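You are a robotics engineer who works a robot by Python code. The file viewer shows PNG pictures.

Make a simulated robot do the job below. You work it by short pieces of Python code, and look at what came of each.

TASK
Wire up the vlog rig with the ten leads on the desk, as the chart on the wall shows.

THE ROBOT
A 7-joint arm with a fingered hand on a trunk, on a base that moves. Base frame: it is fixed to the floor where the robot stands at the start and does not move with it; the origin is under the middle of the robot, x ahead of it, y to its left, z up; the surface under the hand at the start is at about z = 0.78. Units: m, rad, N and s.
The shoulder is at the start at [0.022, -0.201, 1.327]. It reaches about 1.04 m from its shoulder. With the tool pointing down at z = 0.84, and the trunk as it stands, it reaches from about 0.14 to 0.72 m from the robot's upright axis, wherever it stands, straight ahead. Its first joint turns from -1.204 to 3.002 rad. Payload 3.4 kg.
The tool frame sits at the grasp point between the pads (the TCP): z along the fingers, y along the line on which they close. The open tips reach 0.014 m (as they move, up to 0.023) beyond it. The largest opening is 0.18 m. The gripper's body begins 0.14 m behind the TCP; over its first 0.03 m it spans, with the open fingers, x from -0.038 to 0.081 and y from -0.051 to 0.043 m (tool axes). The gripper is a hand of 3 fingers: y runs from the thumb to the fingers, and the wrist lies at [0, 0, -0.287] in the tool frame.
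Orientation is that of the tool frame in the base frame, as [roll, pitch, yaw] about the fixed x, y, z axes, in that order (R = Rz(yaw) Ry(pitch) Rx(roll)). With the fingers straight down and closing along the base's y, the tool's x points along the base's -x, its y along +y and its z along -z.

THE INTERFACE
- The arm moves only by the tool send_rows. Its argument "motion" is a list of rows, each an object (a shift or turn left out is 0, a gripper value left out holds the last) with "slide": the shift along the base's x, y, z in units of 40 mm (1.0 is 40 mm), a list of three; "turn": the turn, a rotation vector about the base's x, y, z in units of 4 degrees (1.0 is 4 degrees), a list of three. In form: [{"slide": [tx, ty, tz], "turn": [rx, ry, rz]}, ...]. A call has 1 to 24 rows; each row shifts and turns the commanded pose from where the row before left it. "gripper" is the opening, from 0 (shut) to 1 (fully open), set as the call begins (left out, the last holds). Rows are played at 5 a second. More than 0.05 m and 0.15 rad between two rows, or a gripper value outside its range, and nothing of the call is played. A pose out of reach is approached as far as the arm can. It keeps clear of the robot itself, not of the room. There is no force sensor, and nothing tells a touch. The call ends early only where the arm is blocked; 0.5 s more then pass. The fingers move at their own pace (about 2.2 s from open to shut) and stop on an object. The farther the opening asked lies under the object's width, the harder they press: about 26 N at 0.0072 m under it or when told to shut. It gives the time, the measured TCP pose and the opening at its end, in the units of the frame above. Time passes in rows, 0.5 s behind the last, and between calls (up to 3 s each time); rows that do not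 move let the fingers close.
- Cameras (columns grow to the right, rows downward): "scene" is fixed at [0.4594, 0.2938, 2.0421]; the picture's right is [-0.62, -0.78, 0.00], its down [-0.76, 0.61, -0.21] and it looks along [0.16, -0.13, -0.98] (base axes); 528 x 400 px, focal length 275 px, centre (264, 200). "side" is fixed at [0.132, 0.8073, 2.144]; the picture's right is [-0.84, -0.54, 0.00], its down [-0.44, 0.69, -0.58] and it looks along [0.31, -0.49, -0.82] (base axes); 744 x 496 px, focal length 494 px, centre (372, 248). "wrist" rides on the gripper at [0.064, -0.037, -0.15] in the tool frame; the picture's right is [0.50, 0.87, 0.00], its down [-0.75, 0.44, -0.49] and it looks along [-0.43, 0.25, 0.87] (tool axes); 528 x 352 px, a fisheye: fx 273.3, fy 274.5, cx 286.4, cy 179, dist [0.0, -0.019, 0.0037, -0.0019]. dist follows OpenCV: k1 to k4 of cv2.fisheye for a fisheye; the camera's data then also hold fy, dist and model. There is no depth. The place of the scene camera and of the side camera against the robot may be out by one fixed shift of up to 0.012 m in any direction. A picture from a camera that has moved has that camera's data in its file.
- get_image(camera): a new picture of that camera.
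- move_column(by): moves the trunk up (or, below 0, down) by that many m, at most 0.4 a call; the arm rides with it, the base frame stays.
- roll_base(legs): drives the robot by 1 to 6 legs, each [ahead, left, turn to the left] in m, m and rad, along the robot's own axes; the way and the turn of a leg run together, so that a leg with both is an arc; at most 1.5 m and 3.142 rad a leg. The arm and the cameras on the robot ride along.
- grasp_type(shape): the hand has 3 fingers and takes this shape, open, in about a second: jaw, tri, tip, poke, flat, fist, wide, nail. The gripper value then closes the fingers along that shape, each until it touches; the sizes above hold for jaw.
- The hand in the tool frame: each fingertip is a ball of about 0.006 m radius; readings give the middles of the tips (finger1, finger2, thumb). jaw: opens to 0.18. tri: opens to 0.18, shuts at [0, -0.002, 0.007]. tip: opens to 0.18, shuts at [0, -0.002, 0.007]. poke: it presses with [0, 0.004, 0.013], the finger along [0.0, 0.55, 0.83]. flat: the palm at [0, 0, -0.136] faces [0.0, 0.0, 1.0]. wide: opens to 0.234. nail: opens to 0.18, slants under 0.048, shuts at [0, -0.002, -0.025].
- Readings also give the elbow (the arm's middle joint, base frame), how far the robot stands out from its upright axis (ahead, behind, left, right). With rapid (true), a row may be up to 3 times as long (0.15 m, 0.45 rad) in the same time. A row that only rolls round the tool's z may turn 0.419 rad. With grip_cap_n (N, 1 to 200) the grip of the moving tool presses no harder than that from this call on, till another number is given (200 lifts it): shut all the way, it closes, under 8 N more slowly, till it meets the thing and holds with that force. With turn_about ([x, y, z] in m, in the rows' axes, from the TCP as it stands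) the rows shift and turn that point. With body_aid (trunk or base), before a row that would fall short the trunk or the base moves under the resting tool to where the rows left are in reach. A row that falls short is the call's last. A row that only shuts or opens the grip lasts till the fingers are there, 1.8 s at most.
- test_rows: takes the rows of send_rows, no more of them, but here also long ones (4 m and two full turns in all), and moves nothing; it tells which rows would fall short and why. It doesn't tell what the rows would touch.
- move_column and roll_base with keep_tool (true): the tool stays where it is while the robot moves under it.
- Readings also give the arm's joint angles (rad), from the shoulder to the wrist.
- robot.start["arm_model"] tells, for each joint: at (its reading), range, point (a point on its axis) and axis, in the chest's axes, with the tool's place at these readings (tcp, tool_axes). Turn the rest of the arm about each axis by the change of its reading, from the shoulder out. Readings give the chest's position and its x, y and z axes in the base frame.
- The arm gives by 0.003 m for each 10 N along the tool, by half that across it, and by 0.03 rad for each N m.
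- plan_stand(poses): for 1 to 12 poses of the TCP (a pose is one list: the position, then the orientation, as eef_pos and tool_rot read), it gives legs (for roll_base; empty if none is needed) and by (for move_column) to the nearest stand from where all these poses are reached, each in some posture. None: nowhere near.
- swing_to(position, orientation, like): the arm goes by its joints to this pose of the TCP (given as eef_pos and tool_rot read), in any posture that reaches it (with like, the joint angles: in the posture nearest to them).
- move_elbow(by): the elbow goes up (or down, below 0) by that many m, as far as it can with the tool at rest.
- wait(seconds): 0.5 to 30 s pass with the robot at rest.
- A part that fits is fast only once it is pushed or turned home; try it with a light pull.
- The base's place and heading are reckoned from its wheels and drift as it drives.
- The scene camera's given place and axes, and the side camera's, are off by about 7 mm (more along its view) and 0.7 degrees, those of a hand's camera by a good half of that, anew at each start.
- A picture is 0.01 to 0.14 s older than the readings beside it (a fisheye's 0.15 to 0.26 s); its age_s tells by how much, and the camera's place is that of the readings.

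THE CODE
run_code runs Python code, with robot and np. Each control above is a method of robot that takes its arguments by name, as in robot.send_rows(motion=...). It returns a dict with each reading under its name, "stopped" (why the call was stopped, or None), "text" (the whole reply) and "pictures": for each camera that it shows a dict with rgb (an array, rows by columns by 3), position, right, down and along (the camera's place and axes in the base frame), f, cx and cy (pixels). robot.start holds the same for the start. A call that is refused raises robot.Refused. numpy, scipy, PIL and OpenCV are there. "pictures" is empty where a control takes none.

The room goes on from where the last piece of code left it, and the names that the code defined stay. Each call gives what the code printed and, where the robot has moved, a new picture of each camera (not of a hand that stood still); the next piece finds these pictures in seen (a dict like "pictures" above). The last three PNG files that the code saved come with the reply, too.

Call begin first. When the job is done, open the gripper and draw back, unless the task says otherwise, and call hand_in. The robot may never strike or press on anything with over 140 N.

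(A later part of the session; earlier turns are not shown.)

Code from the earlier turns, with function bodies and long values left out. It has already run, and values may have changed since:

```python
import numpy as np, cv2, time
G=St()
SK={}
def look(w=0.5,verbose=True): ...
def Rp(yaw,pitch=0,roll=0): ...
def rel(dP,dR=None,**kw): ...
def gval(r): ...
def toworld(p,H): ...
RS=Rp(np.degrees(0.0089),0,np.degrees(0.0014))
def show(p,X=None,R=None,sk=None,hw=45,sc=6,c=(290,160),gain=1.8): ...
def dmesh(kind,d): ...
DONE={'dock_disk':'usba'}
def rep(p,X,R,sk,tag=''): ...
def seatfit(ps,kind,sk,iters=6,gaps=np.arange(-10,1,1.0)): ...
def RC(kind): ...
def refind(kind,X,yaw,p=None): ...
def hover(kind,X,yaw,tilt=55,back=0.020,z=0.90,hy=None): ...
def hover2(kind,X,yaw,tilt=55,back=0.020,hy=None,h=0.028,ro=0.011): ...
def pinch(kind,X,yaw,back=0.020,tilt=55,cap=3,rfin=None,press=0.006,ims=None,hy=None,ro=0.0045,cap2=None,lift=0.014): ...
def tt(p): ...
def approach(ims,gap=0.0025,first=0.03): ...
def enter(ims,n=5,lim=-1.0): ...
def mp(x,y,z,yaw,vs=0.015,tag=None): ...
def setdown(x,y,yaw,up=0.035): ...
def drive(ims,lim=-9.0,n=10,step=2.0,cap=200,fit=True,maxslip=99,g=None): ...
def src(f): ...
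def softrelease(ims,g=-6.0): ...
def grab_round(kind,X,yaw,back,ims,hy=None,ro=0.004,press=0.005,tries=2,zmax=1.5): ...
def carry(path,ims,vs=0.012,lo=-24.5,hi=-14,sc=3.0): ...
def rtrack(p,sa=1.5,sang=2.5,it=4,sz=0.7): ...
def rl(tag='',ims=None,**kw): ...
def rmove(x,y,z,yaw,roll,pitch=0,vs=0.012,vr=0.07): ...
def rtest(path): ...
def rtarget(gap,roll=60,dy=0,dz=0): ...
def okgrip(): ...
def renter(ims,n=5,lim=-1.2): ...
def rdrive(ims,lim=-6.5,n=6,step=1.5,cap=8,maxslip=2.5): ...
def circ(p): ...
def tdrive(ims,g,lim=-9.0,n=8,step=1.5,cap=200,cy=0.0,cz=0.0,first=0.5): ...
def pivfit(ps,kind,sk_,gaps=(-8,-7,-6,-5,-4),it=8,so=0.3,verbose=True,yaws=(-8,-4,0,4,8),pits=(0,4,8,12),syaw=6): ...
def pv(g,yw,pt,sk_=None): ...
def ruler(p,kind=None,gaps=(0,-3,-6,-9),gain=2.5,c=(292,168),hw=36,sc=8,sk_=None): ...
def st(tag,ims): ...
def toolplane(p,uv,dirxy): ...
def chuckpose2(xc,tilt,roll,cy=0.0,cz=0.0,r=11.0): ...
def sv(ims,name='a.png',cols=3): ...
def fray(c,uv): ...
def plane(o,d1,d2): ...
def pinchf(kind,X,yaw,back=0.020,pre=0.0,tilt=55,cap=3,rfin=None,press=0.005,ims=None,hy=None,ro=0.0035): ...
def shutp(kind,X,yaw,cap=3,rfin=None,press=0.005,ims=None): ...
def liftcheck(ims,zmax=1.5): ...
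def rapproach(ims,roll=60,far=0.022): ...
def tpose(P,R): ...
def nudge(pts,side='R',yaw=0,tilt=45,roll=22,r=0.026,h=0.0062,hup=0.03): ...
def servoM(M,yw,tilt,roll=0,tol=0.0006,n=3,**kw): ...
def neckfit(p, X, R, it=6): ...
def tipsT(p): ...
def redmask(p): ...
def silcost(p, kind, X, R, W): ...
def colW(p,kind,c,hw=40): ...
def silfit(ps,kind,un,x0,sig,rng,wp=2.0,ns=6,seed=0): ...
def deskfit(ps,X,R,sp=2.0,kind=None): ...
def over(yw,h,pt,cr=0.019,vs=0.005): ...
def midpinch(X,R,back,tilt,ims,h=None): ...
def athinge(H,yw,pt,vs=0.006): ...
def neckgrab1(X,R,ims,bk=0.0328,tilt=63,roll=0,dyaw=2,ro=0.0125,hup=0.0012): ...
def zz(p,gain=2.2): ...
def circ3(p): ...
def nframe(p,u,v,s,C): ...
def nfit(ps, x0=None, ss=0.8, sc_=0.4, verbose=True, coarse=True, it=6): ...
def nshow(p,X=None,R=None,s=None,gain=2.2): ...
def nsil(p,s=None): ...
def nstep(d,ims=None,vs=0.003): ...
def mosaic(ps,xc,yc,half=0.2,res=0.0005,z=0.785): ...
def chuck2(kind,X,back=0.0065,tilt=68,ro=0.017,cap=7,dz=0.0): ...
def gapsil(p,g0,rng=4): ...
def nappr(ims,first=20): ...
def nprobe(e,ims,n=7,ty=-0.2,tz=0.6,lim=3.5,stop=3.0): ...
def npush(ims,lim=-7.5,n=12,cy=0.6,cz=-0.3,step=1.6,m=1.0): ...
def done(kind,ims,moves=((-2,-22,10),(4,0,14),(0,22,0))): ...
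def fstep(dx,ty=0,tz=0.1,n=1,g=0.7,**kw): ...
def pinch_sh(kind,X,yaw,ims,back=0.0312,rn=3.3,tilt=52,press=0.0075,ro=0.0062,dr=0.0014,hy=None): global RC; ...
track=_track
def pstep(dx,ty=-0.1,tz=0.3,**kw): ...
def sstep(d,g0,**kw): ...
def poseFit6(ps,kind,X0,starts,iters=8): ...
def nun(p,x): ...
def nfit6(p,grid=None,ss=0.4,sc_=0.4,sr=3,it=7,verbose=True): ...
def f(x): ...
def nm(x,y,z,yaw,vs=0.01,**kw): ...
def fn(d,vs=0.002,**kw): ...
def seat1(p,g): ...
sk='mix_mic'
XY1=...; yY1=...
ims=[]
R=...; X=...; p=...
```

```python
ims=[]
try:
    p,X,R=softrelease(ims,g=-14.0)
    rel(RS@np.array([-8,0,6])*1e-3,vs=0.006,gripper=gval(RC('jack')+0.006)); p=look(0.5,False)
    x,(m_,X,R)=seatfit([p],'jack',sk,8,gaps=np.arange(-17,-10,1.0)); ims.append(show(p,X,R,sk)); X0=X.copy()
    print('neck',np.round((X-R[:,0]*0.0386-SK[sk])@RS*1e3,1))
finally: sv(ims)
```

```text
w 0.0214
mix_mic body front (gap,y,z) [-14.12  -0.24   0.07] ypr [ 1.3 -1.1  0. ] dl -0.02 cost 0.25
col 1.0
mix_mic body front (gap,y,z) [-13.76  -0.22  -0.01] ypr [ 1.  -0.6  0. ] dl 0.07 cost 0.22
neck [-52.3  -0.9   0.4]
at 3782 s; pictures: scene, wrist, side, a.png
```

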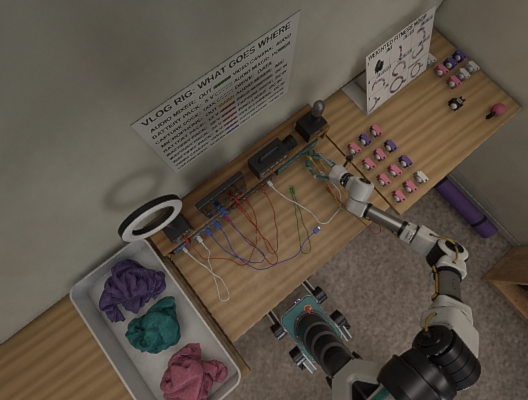

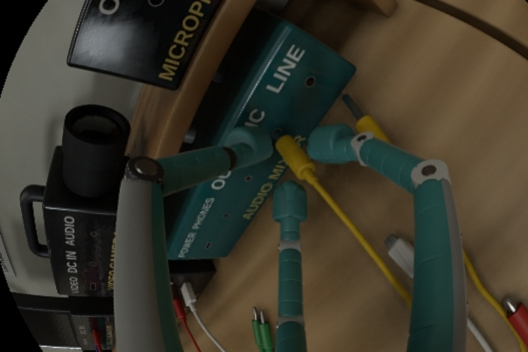

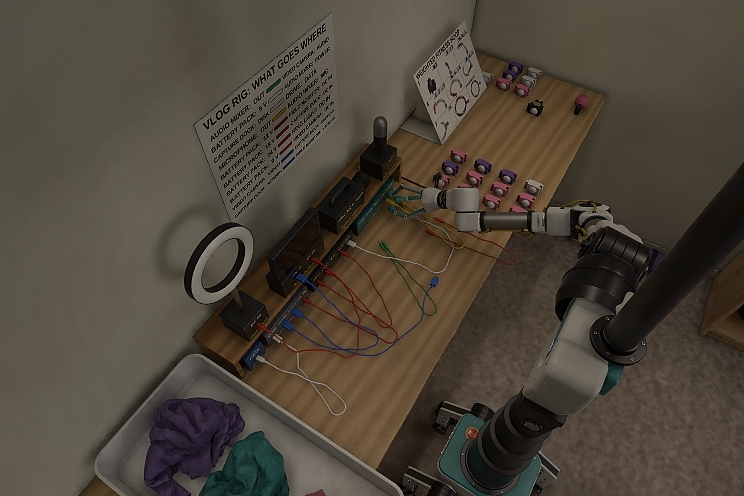

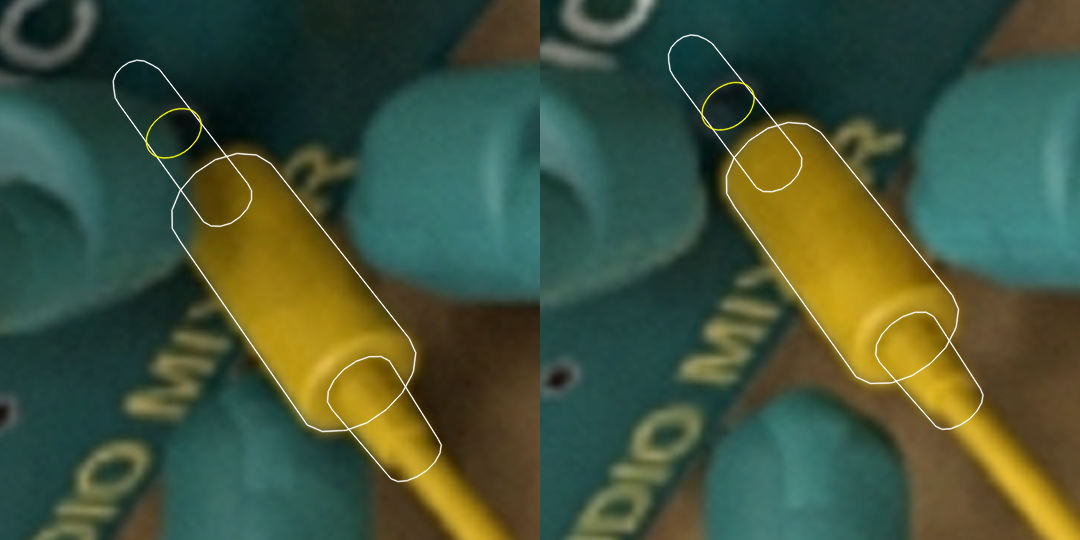

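```python
ims=[]
for g in (-12,-11,-10,-9):
    x,(m_,X,R)=seatfit([p],'jack',sk,8,gaps=[g]); ims.append(show(p,X,R,sk,gain=2.5))
sv(ims,cols=2)
```

```text
mix_mic body front (gap,y,z) [-14.04  -0.25   0.17] ypr [ 1.3 -1.2  0. ] dl 0.1 cost 0.23
mix_mic body front (gap,y,z) [-13.08  -0.05  -0.21] ypr [ 0.8 -0.5  0. ] dl 0.16 cost 0.25
mix_mic body front (gap,y,z) [-12.35  -0.07  -0.25] ypr [ 0.5 -0.2  0. ] dl 0.2 cost 0.27
mix_mic body front (gap,y,z) [-11.59  -0.23  -0.04] ypr [ 0.8 -1.7  0. ] dl 0.18 cost 0.31
at 3782 s; pictures: a.png
```

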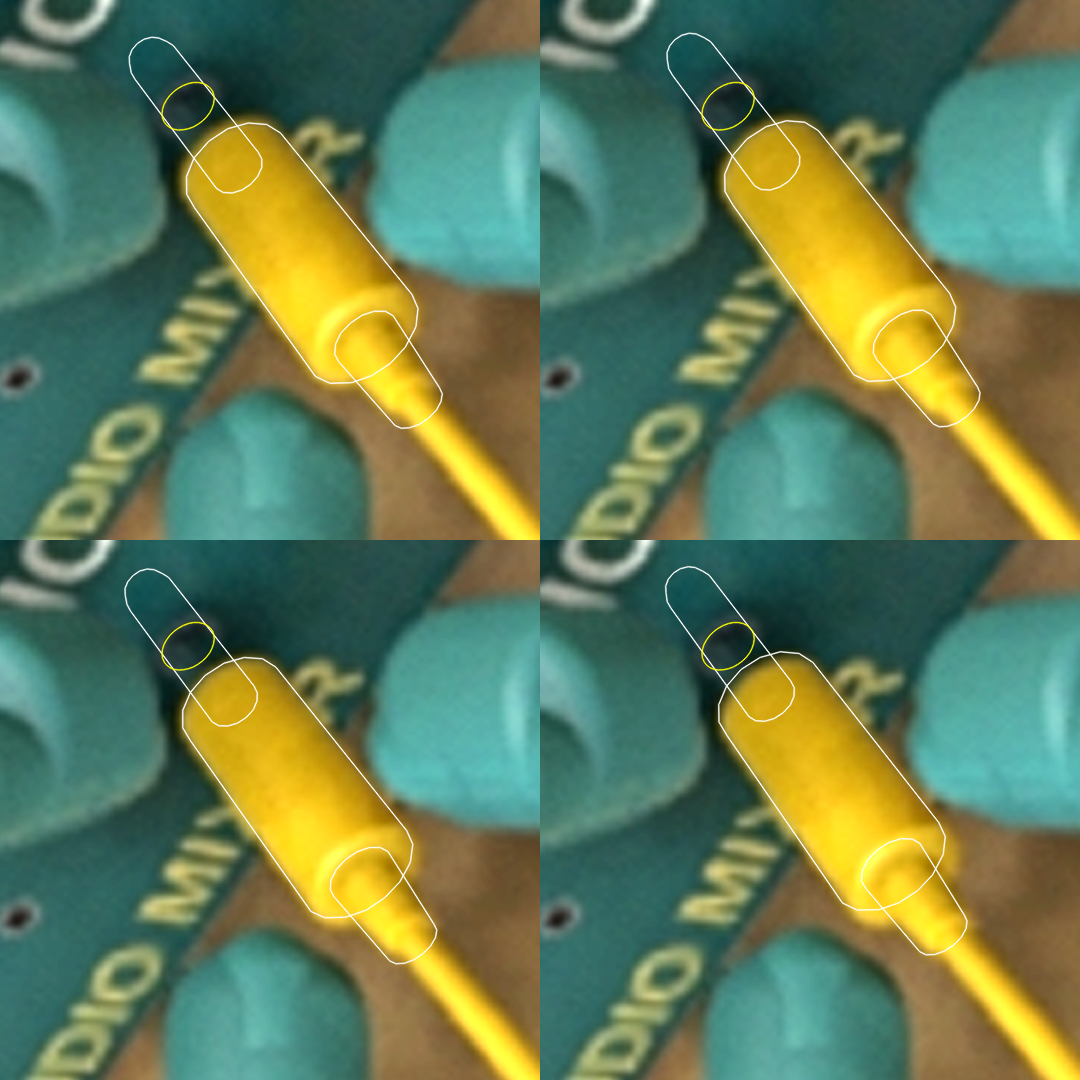

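```python
ims=[]
X0=SK[sk]+RS@np.array([-14,-0.5,0])*1e-3
p=chuck2('jack',X0,back=0.007,dz=-0.0015,tilt=70,ro=0.016)
ims.append(nshow(p,None,None,sk,gain=3)); sv(ims); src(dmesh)
```

```text
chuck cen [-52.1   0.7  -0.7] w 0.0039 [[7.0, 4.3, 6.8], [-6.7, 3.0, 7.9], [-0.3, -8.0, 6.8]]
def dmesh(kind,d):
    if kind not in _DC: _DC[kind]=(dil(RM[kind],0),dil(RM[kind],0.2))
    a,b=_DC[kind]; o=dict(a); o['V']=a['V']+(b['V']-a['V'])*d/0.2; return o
at 3790 s; pictures: scene, wrist, side, a.png
```

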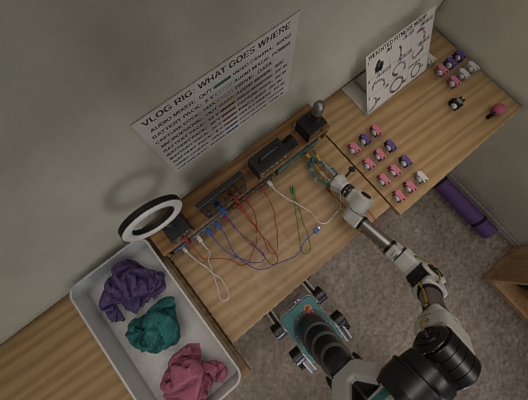

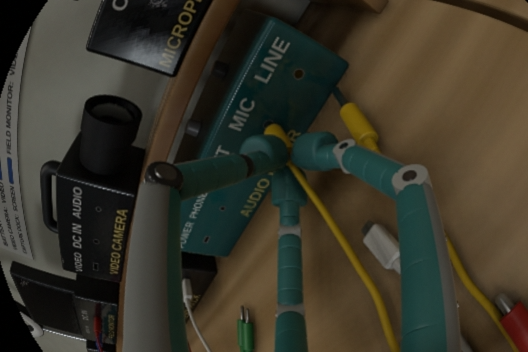

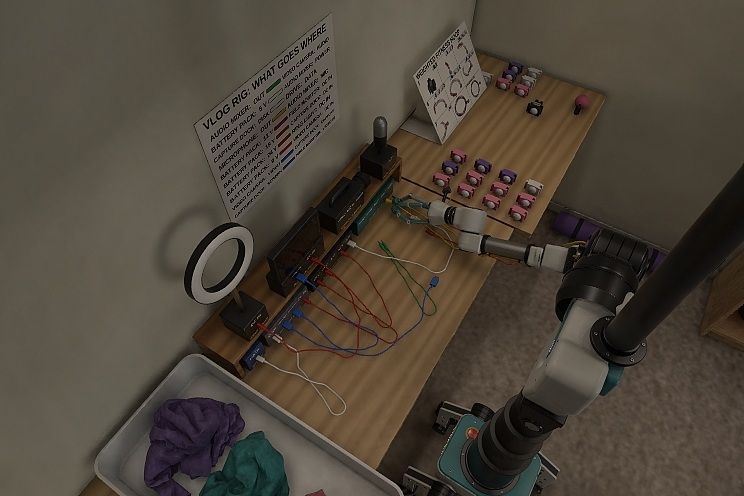

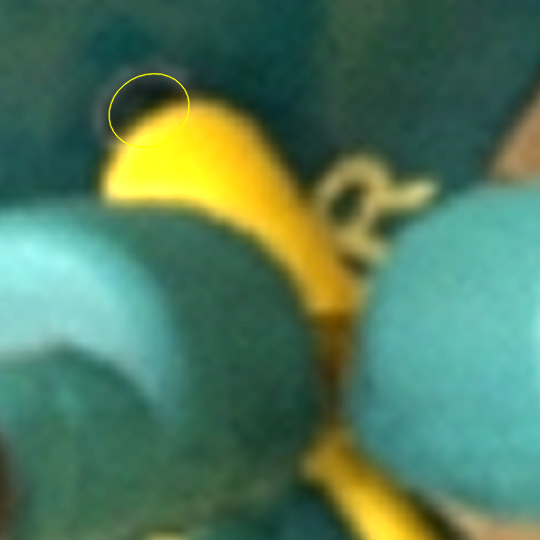

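```python
ims=[]
p=npush(ims,lim=-8.5,n=18,cy=0.4,cz=0.0,step=1.7)
sv(ims[-6:])
```

```text
[ 0.8 -0.2  0.4] cen [-52.    1.   -0.2] lag [-0.7  0.5  0.1] w 0.0039
[ 1.7 -0.4  0.1] cen [-51.8   0.2  -0.4] lag [-1.3  0.7  0.1] w 0.0044
[1.7 0.1 0.3] cen [-50.8   0.3  -0.4] lag [-2.2  0.5 -0.1] w 0.0044
[1.7 0.1 0.2] cen [-49.7   0.5  -0.5] lag [-2.9  0.4 -0.2] w 0.0048
[ 1.7 -0.1  0.3] cen [-49.3   0.2  -0.4] lag [-4.2  0.1 -0.4] w 0.0048
[1.7 0.1 0.2] cen [-47.    0.4  -0. ] lag [-3.5  0.2 -0.2] w 0.0048
[1.7 0.  0. ] cen [-45.3   0.1   0.1] lag [-3.6 -0.1 -0.1] w 0.0049
[ 1.7  0.2 -0.1] cen [-43.7  -0.2   0.4] lag [-3.7 -0.6  0.2] w 0.0048
[ 1.7  0.3 -0.2] cen [-41.    0.4   0.6] lag [-2.7 -0.4  0.7] w 0.0048
[ 1.7  0.  -0.4] cen [-39.8   0.4   0.5] lag [-3.2 -0.3  0.9] w 0.0048
[ 1.7 -0.  -0.3] cen [-38.6   0.4   0.1] lag [-3.7 -0.4  0.8] w 0.0049
[ 1.7  0.  -0.1] cen [-38.4   0.4   0.2] lag [-5.2 -0.3  1. ] w 0.0051
[ 1.7 -0.  -0.1] cen [-38.2   0.4  -0.2] lag [-6.6 -0.3  1.3] w 0.0056
[1.7 0.  0.1] cen [-38.5   0.2  -0.2] lag [-7.9 -0.3  1.4] w 0.0056
[1.7 0.1 0.1] cen [-37.8   0.6  -0.1] lag [-8.9 -0.5  1.8] w 0.0064
[[6.0, 5.8, 7.2], [-5.6, 5.0, 6.8], [-0.6, -5.0, 5.5]]
at 3806 s; pictures: scene, wrist, side, a.png
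```

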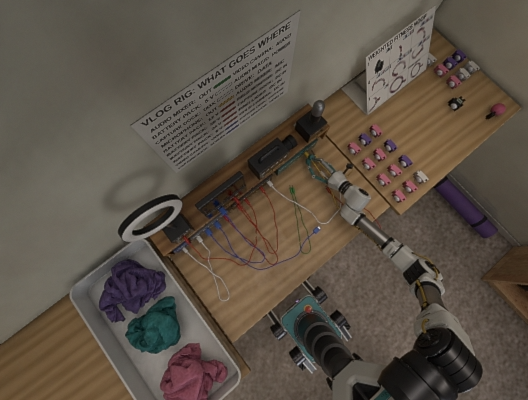

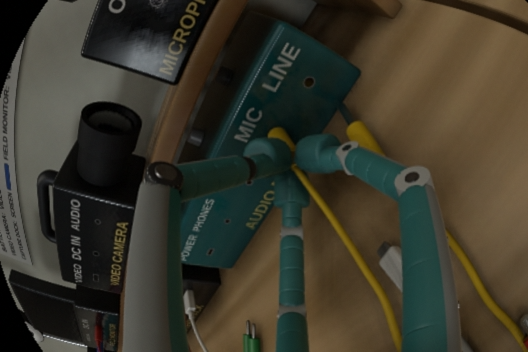

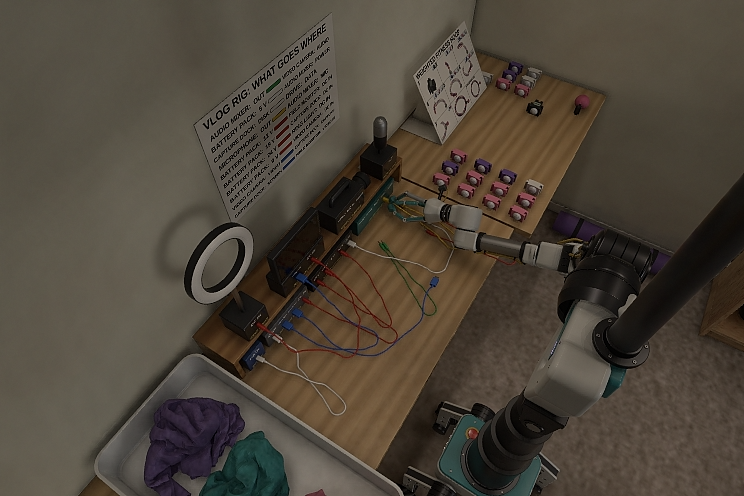

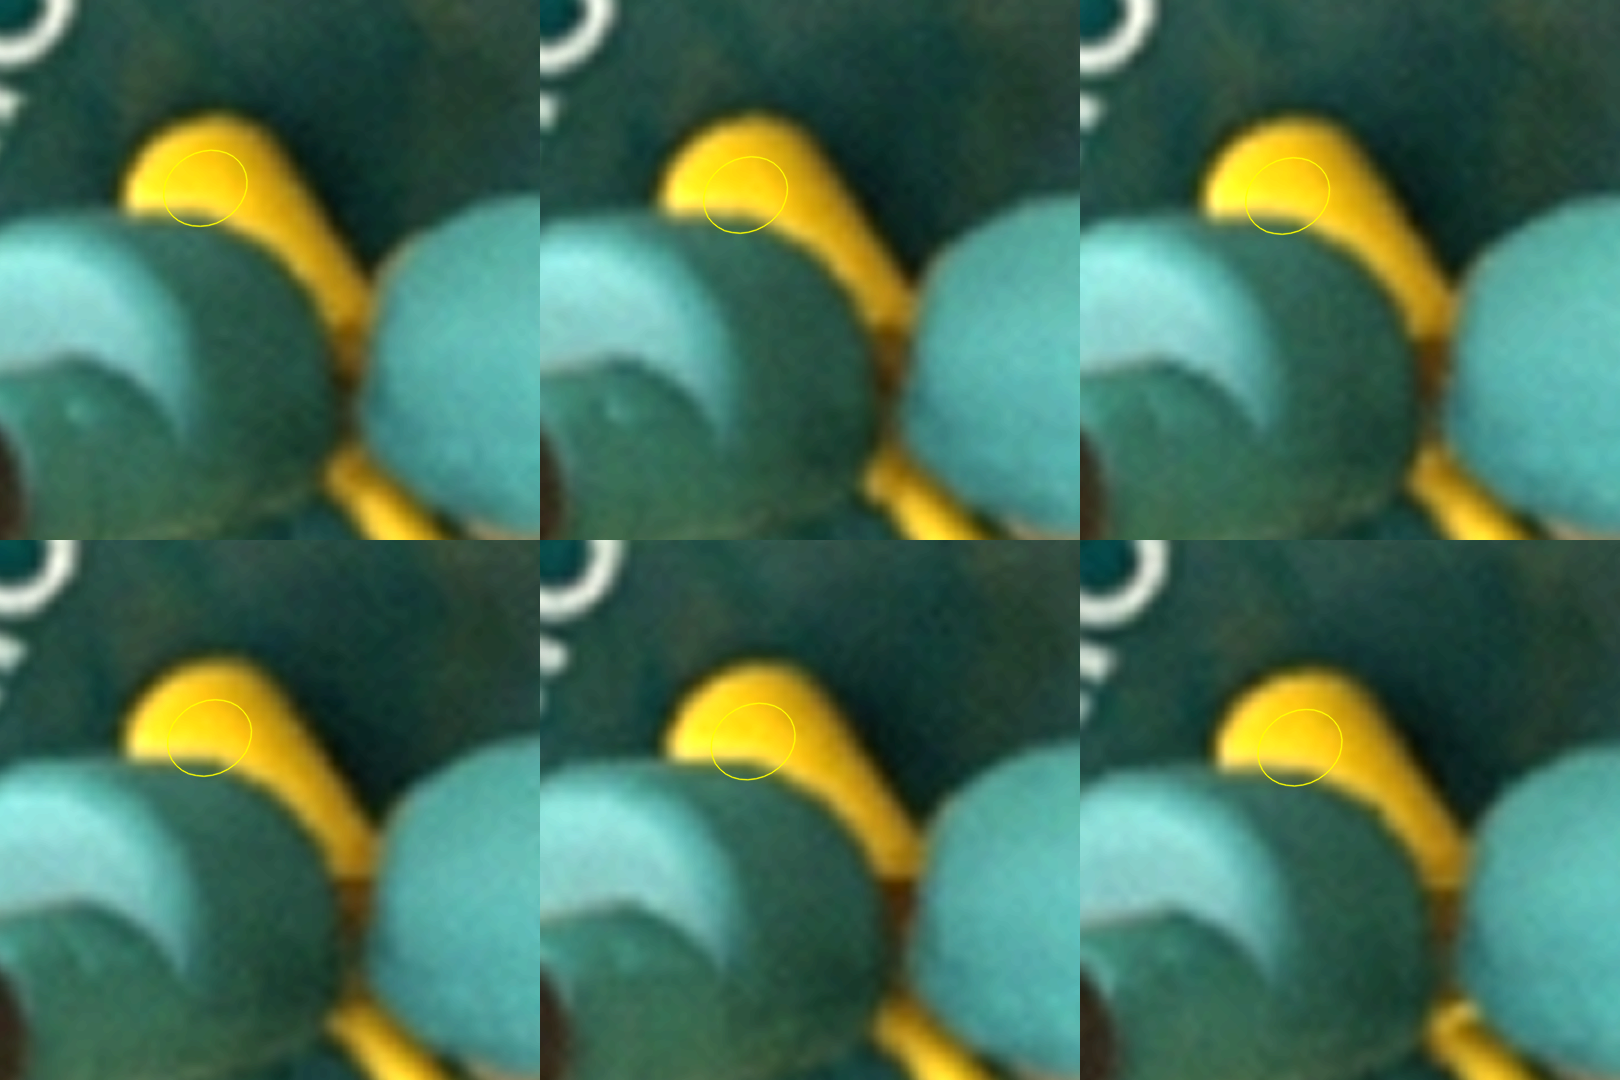

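```python
ims=[]; x=done('jack',ims); sv(ims); print(DONE)
```

```text
[-8.9 -0.4  1.6] cen [-38.5   0.7   0.9] lag [-1.1  0.1  0.3] w 0.0051
mix_mic body front (gap,y,z) [-0.99  0.14  0.37] ypr [ 0.7 -1.  -0. ] dl 0.06 cost 0.2
{'dock_disk': 'usba', 'drv_data': 'usbc', 'dock_screen': 'hdmi', 'dock_cap': 'hdmi', 'dock_dc': 'dc', 'b19': 'dc', 'mon_vid': 'hdmi', 'b24': 'dc', 'ring_dc': 'dc', 'mon_dc': 'dc', 'b12': 'dc', 'b5': 'usba', 'mix_mic': 'jack'}
at 3816 s; pictures: scene, wrist, side, a.png
```

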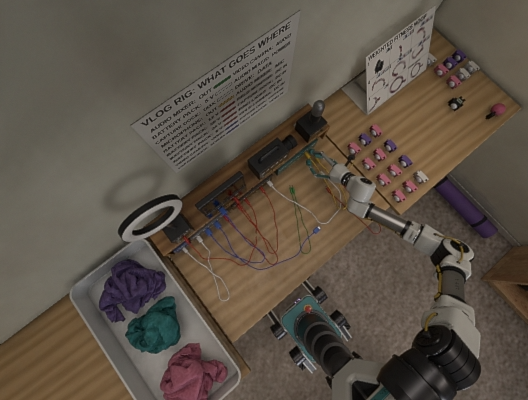

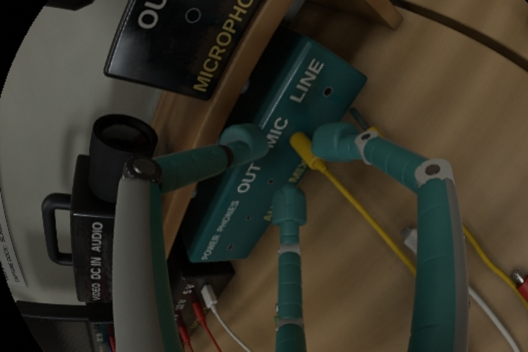

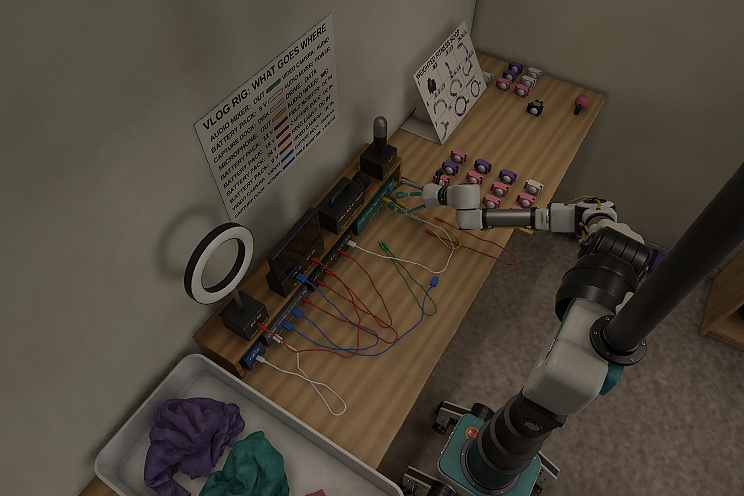

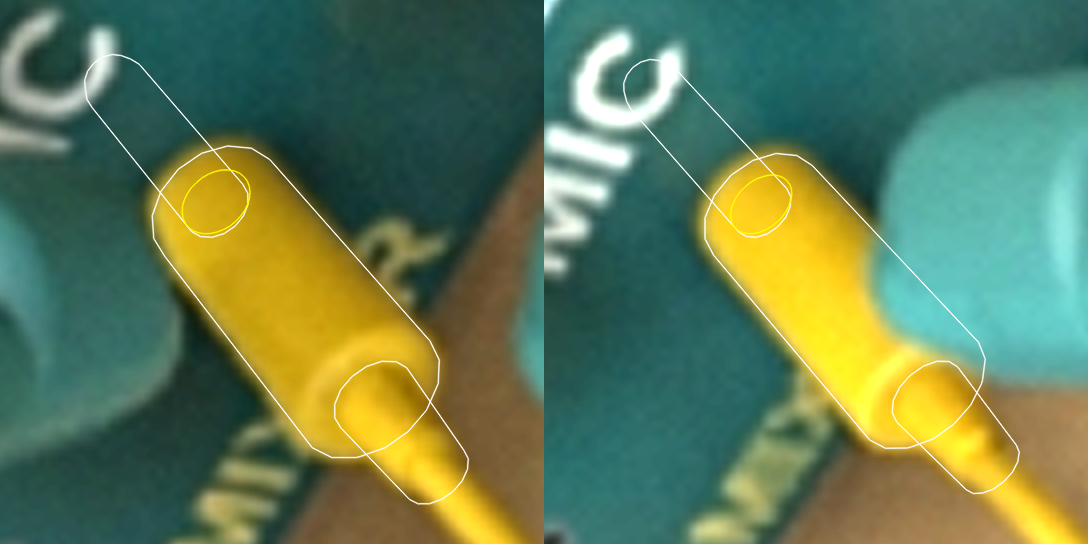

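```python
ims=[]; sk='mic_out'
rel([-0.02,0,0.012],vs=0.015); look(0.5,False)
X,yaw=hover('jack',np.array([0.676,-0.233,0.787]),-8,back=0.024,z=0.87)
p=G.p; ims.append(show(p,X,Rp(yaw),hw=70,sc=4)); XY2,yY2=X,yaw; print(G.r['elbow']); sv(ims)
```

```text
found [ 679.4 -222.2  787.3] -9.8 cost 0.17 nlm 24
[0.0607, -0.2011, 1.0805]
at 3821 s; pictures: scene, wrist, side, a.png
```

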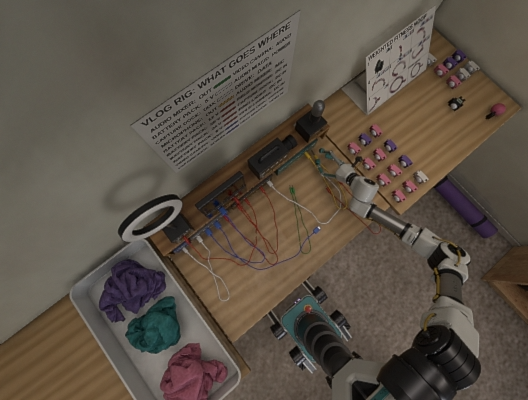

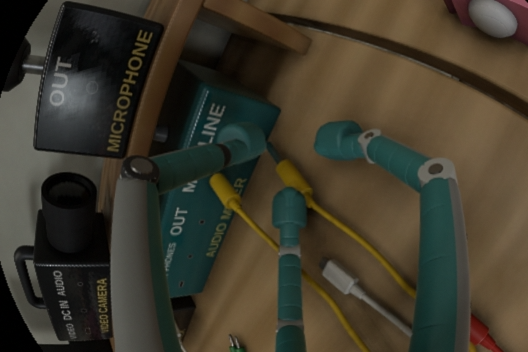

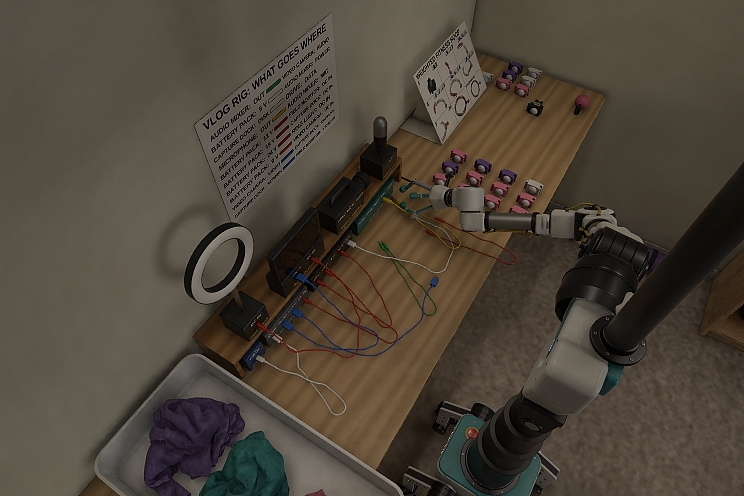

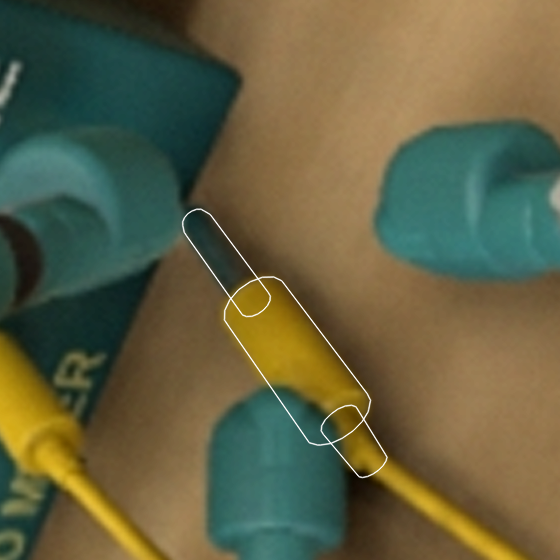

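```python
ims=[]
try:
    XY2,yY2=hover2('jack',XY2,yY2,back=0.024,hy=-5)
    p,X,R=grab_round('jack',XY2,yY2,0.0245,ims,hy=-5)
finally: sv(ims)
```

```text
found [ 680.  -221.3  787.3] -9.5 cost 0.16 nlm 23
down [[-26.4, -14.9, 1.4], [-27.7, 18.2, 1.8], [-12.6, 2.3, 21.9]]
shut 0.0146 [[-26.7, -11.7, -0.5], [-26.6, 11.8, -0.6], [-19.9, 0.3, 12.3]] [0.55 1.46 0.  ] 3.3 lag [-1.1 -0.  -0.1]
w 0.0146
firm w 0.011
lifted tip [ -13.91   14.96 -138.81] ypr [-4.9 -1.  -0.1] mid [-25.7   0.7  -1.3] dl -0.02 cost 0.28 nlm 18 t 3838
[[-25.9, -10.6, -0.8], [-25.5, 12.1, -0.9], [-16.4, 0.5, 14.4]] col 1.0 w 0.0116
at 3838 s; pictures: scene, wrist, side, a.png
```

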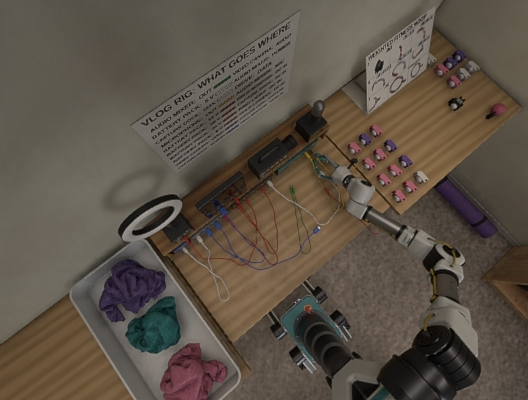

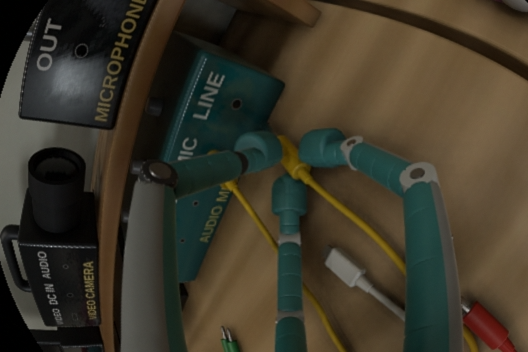

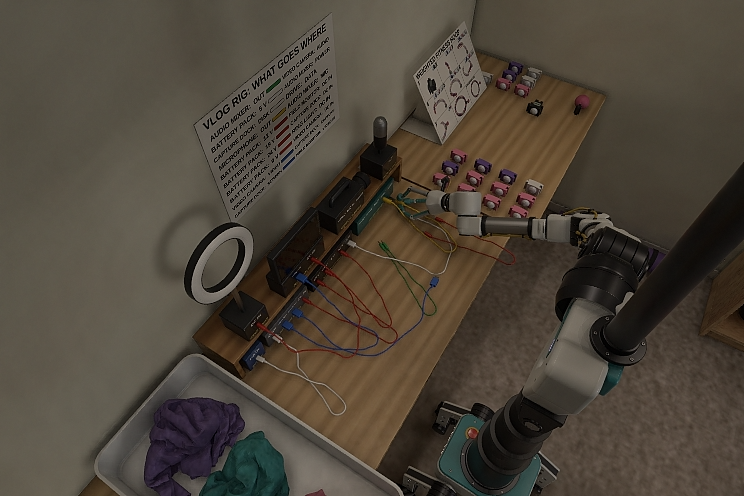

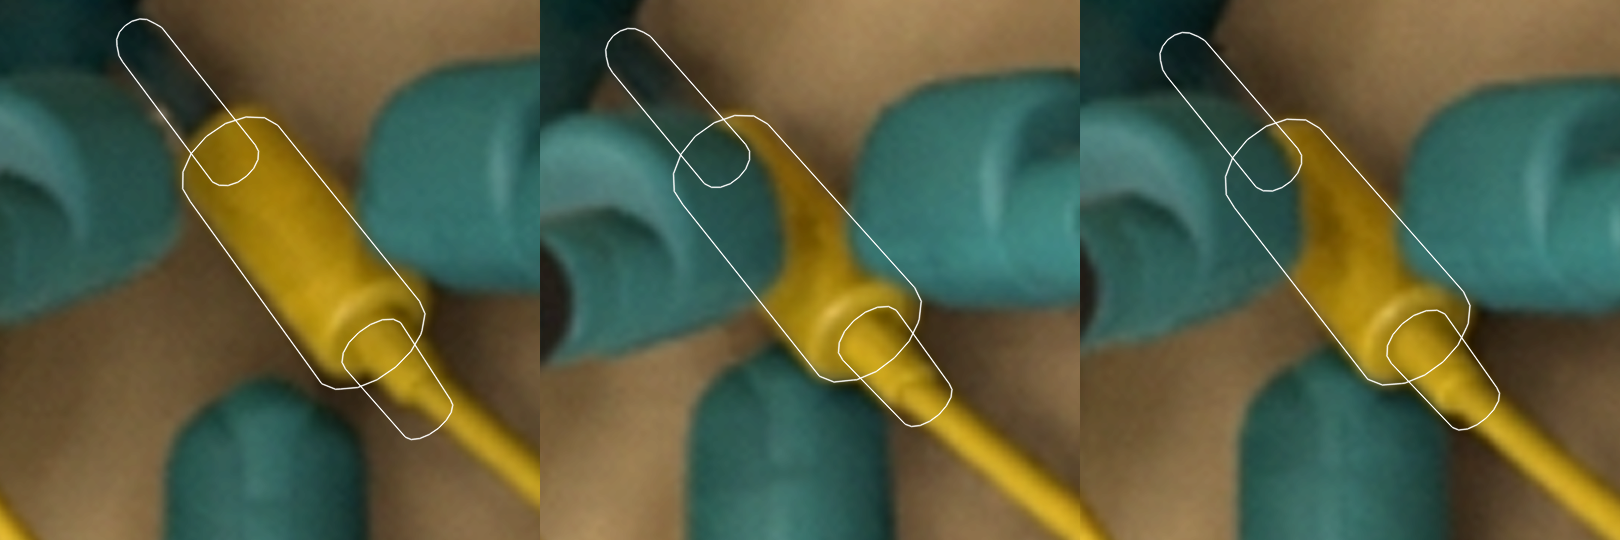

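```python
ims=[]; print(tt(G.p),G.r['width'])
try:
    r=carry([(0.664,-0.226,0.802,-3),(0.652,-0.232,0.825,0),(0.648,-0.236,0.85,0.5)],ims,lo=-29,hi=-18)
finally: sv(ims)
```

```text
[[11.1, 6.0, 8.2], [-11.6, 6.1, 8.4], [-0.1, -11.8, 7.2]] 0.0116
at [ 665. -226.  801.] [-3.4 -0.3 -0. ] mid [-26.2   0.9  -0.9] c 0.31 n 20
        [[10.9, 5.9, 6.8], [-11.5, 5.8, 7.1], [-0.1, -11.8, 7.2]] 0.0126
at [ 651. -232.  824.] [ 3.4 -1.  -0. ] mid [-25.6   0.8  -0.4] c 0.31 n 22
        [[11.1, 6.6, 7.5], [-10.5, 6.5, 7.3], [-0.1, -11.8, 7.2]] 0.0114
at [ 649. -236.  850.] [-2.5  1.5 -0. ] mid [-26.6   0.9   0.1] c 0.32 n 20
        [[10.8, 6.5, 8.5], [-10.8, 6.7, 7.2], [-0.1, -11.8, 7.2]] 0.0119
at 3844 s; pictures: scene, wrist, side, a.png
```

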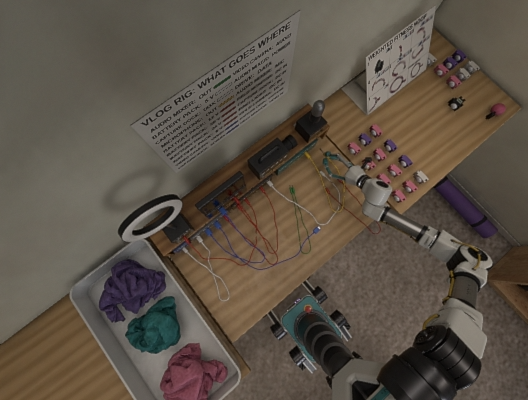

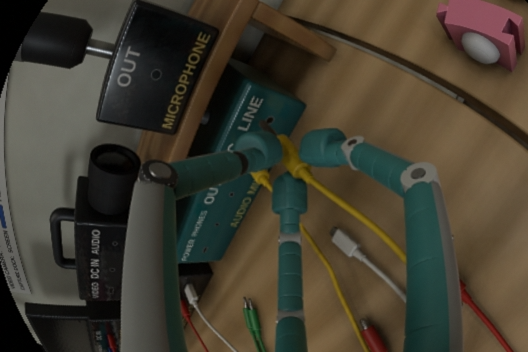

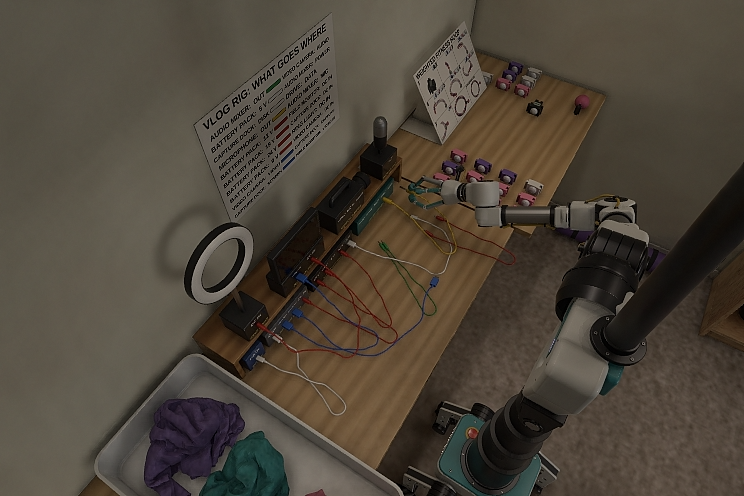

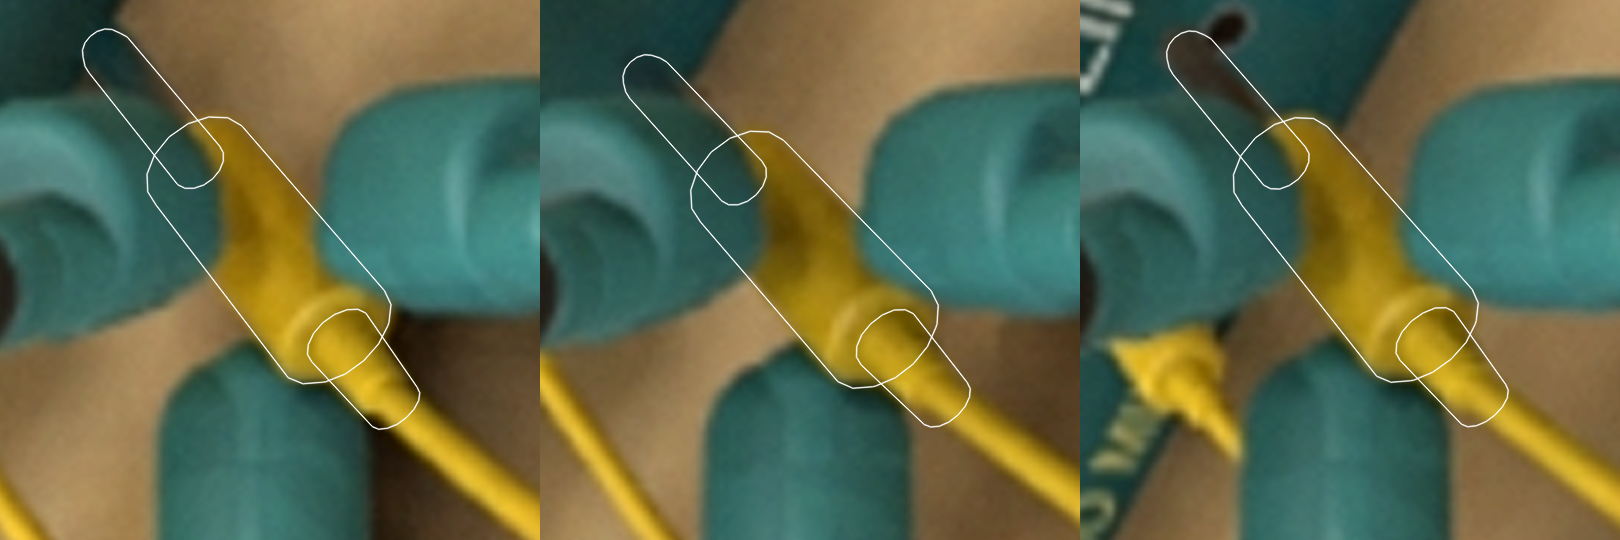

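```python
ims=[]
try:
    p,X,R=mp(0.650,-0.240,0.802,0)
    p=setdown(0.650,-0.240,0,up=0.022); XY2,yY2=refind('jack',np.array([0.650,-0.240,0.787]),0); ims.append(show(p,XY2,Rp(yY2),hw=70,sc=4))
    Xf,Rf=pinch('jack',XY2,yY2,back=0.024,cap=3,ims=ims,press=0.005,lift=0,ro=0.004)
    rel([0,0,0.003],vs=0.003); p=look(0.5,False); print(tt(p),G.r['width']); p=look(0.5,False); print(tt(p),G.r['width'])
finally: sv(ims)
```

```text
at [ 651. -240.  804.] [-0.7  0.3  0. ] mid [-27.1   0.8   0.1] c 0.29 n 21
found [ 648.8 -246.6  787.3] 2.8 cost 0.21 nlm 21
down [[-24.8, -15.1, 0.5], [-26.1, 14.9, 0.6], [-10.8, 0.2, 22.0]]
shut 0.0152 [[-23.6, -12.1, 0.3], [-23.2, 11.7, -0.5], [-15.4, 0.3, 12.0]] [0.52 1.26 0.  ] 0.8 lag [1.  0.7 0.5]
[[12.3, 5.0, 6.1], [-11.5, 5.5, 6.7], [-0.2, -9.2, 6.1]] 0.0152
[[12.3, 5.0, 6.1], [-11.5, 5.5, 6.7], [-0.2, -9.2, 6.1]] 0.0152
at 3860 s; pictures: scene, wrist, side, a.png
```

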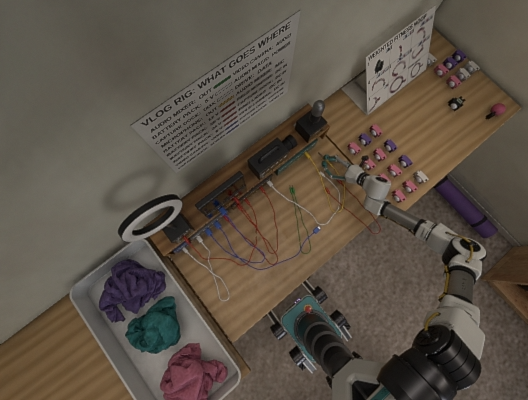

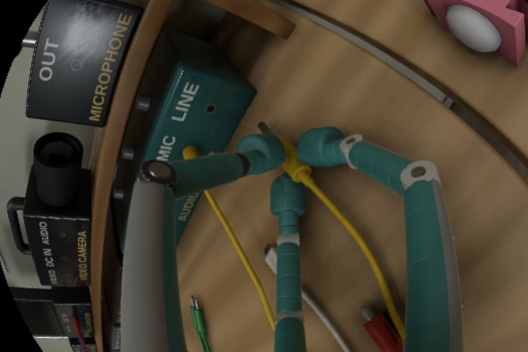

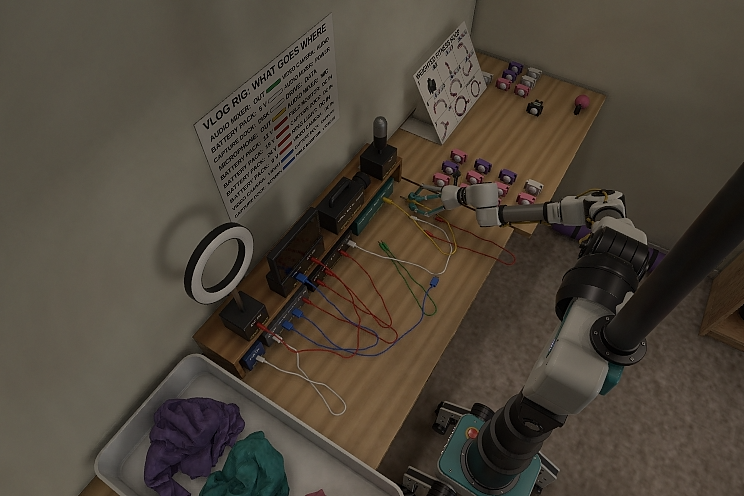

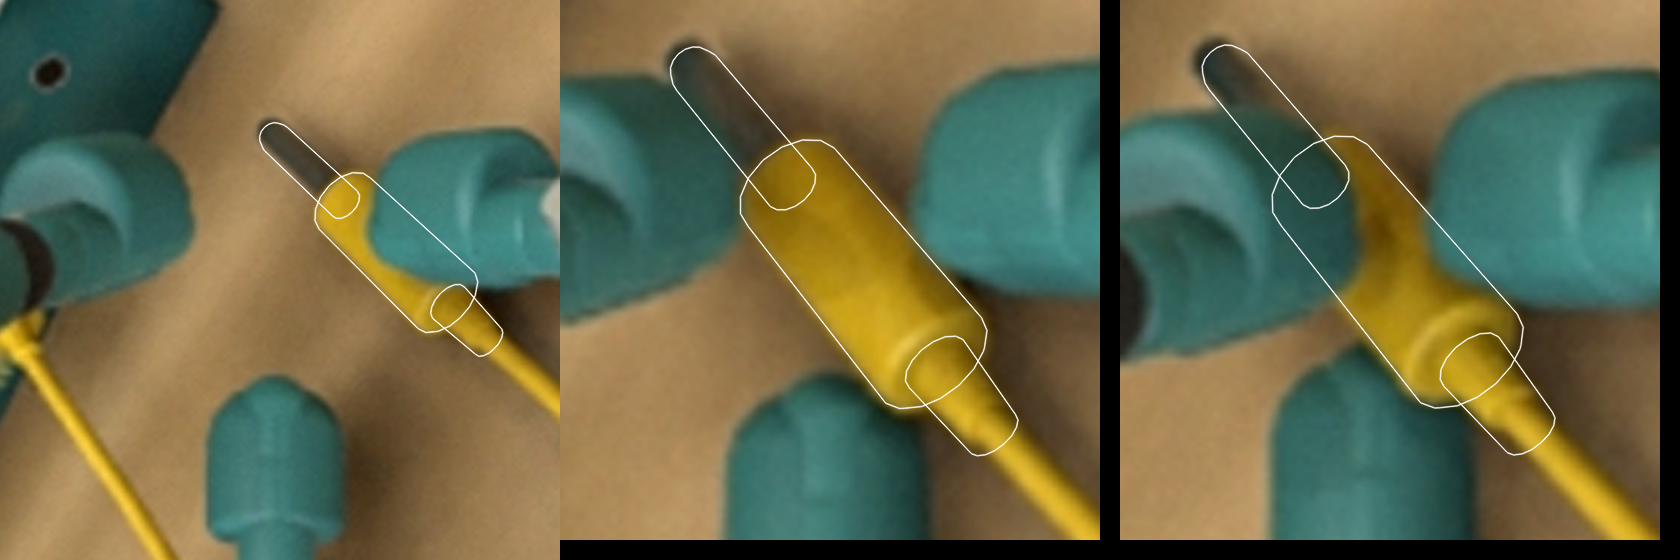

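```python
ims=[]
try:
    rel([0,0,0.004],vs=0.004); G.ft=[[],[],[]]; G.tz=0.0; G.ty=0.7; p=look(0.5,False); X,R=track(p,5); rep(p,X,R,sk,'lifted'); print(tt(p),G.r['width']); ims.append(show(p,X,R))
    r=carry([(0.650,-0.243,0.81,2),(0.650,-0.241,0.835,1),(0.650,-0.239,0.86,0.5)],ims,lo=-29,hi=-18)
finally: sv(ims)
```

```text
lifted tip [ -45.15   -8.36 -135.75] ypr [ 2.8  0.3 -0.1] mid [-24.    0.2  -0.8] dl -0.15 cost 0.30 nlm 20 t 3861
[[12.3, 5.0, 6.1], [-11.5, 5.5, 6.7], [-0.2, -9.2, 6.1]] 0.0152
at [ 650. -244.  810.] [ 2.5 -0.5  0. ] mid [-23.6   0.4  -1.4] c 0.23 n 20
        [[12.3, 5.0, 6.1], [-11.5, 5.5, 6.7], [-0.2, -9.2, 6.1]] 0.0152
at [ 649. -240.  836.] [1.2 0.7 0. ] mid [-23.7   0.4  -1.5] c 0.30 n 21
        [[12.3, 5.0, 6.1], [-11.5, 5.5, 6.7], [-0.2, -9.2, 6.1]] 0.0152
at [ 649. -238.  858.] [0.6 0.5 0. ] mid [-23.8   0.4  -1.4] c 0.27 n 20
        [[12.3, 5.0, 6.1], [-11.5, 5.5, 6.7], [-0.2, -9.2, 6.1]] 0.0152
at 3866 s; pictures: scene, wrist, side, a.png
```

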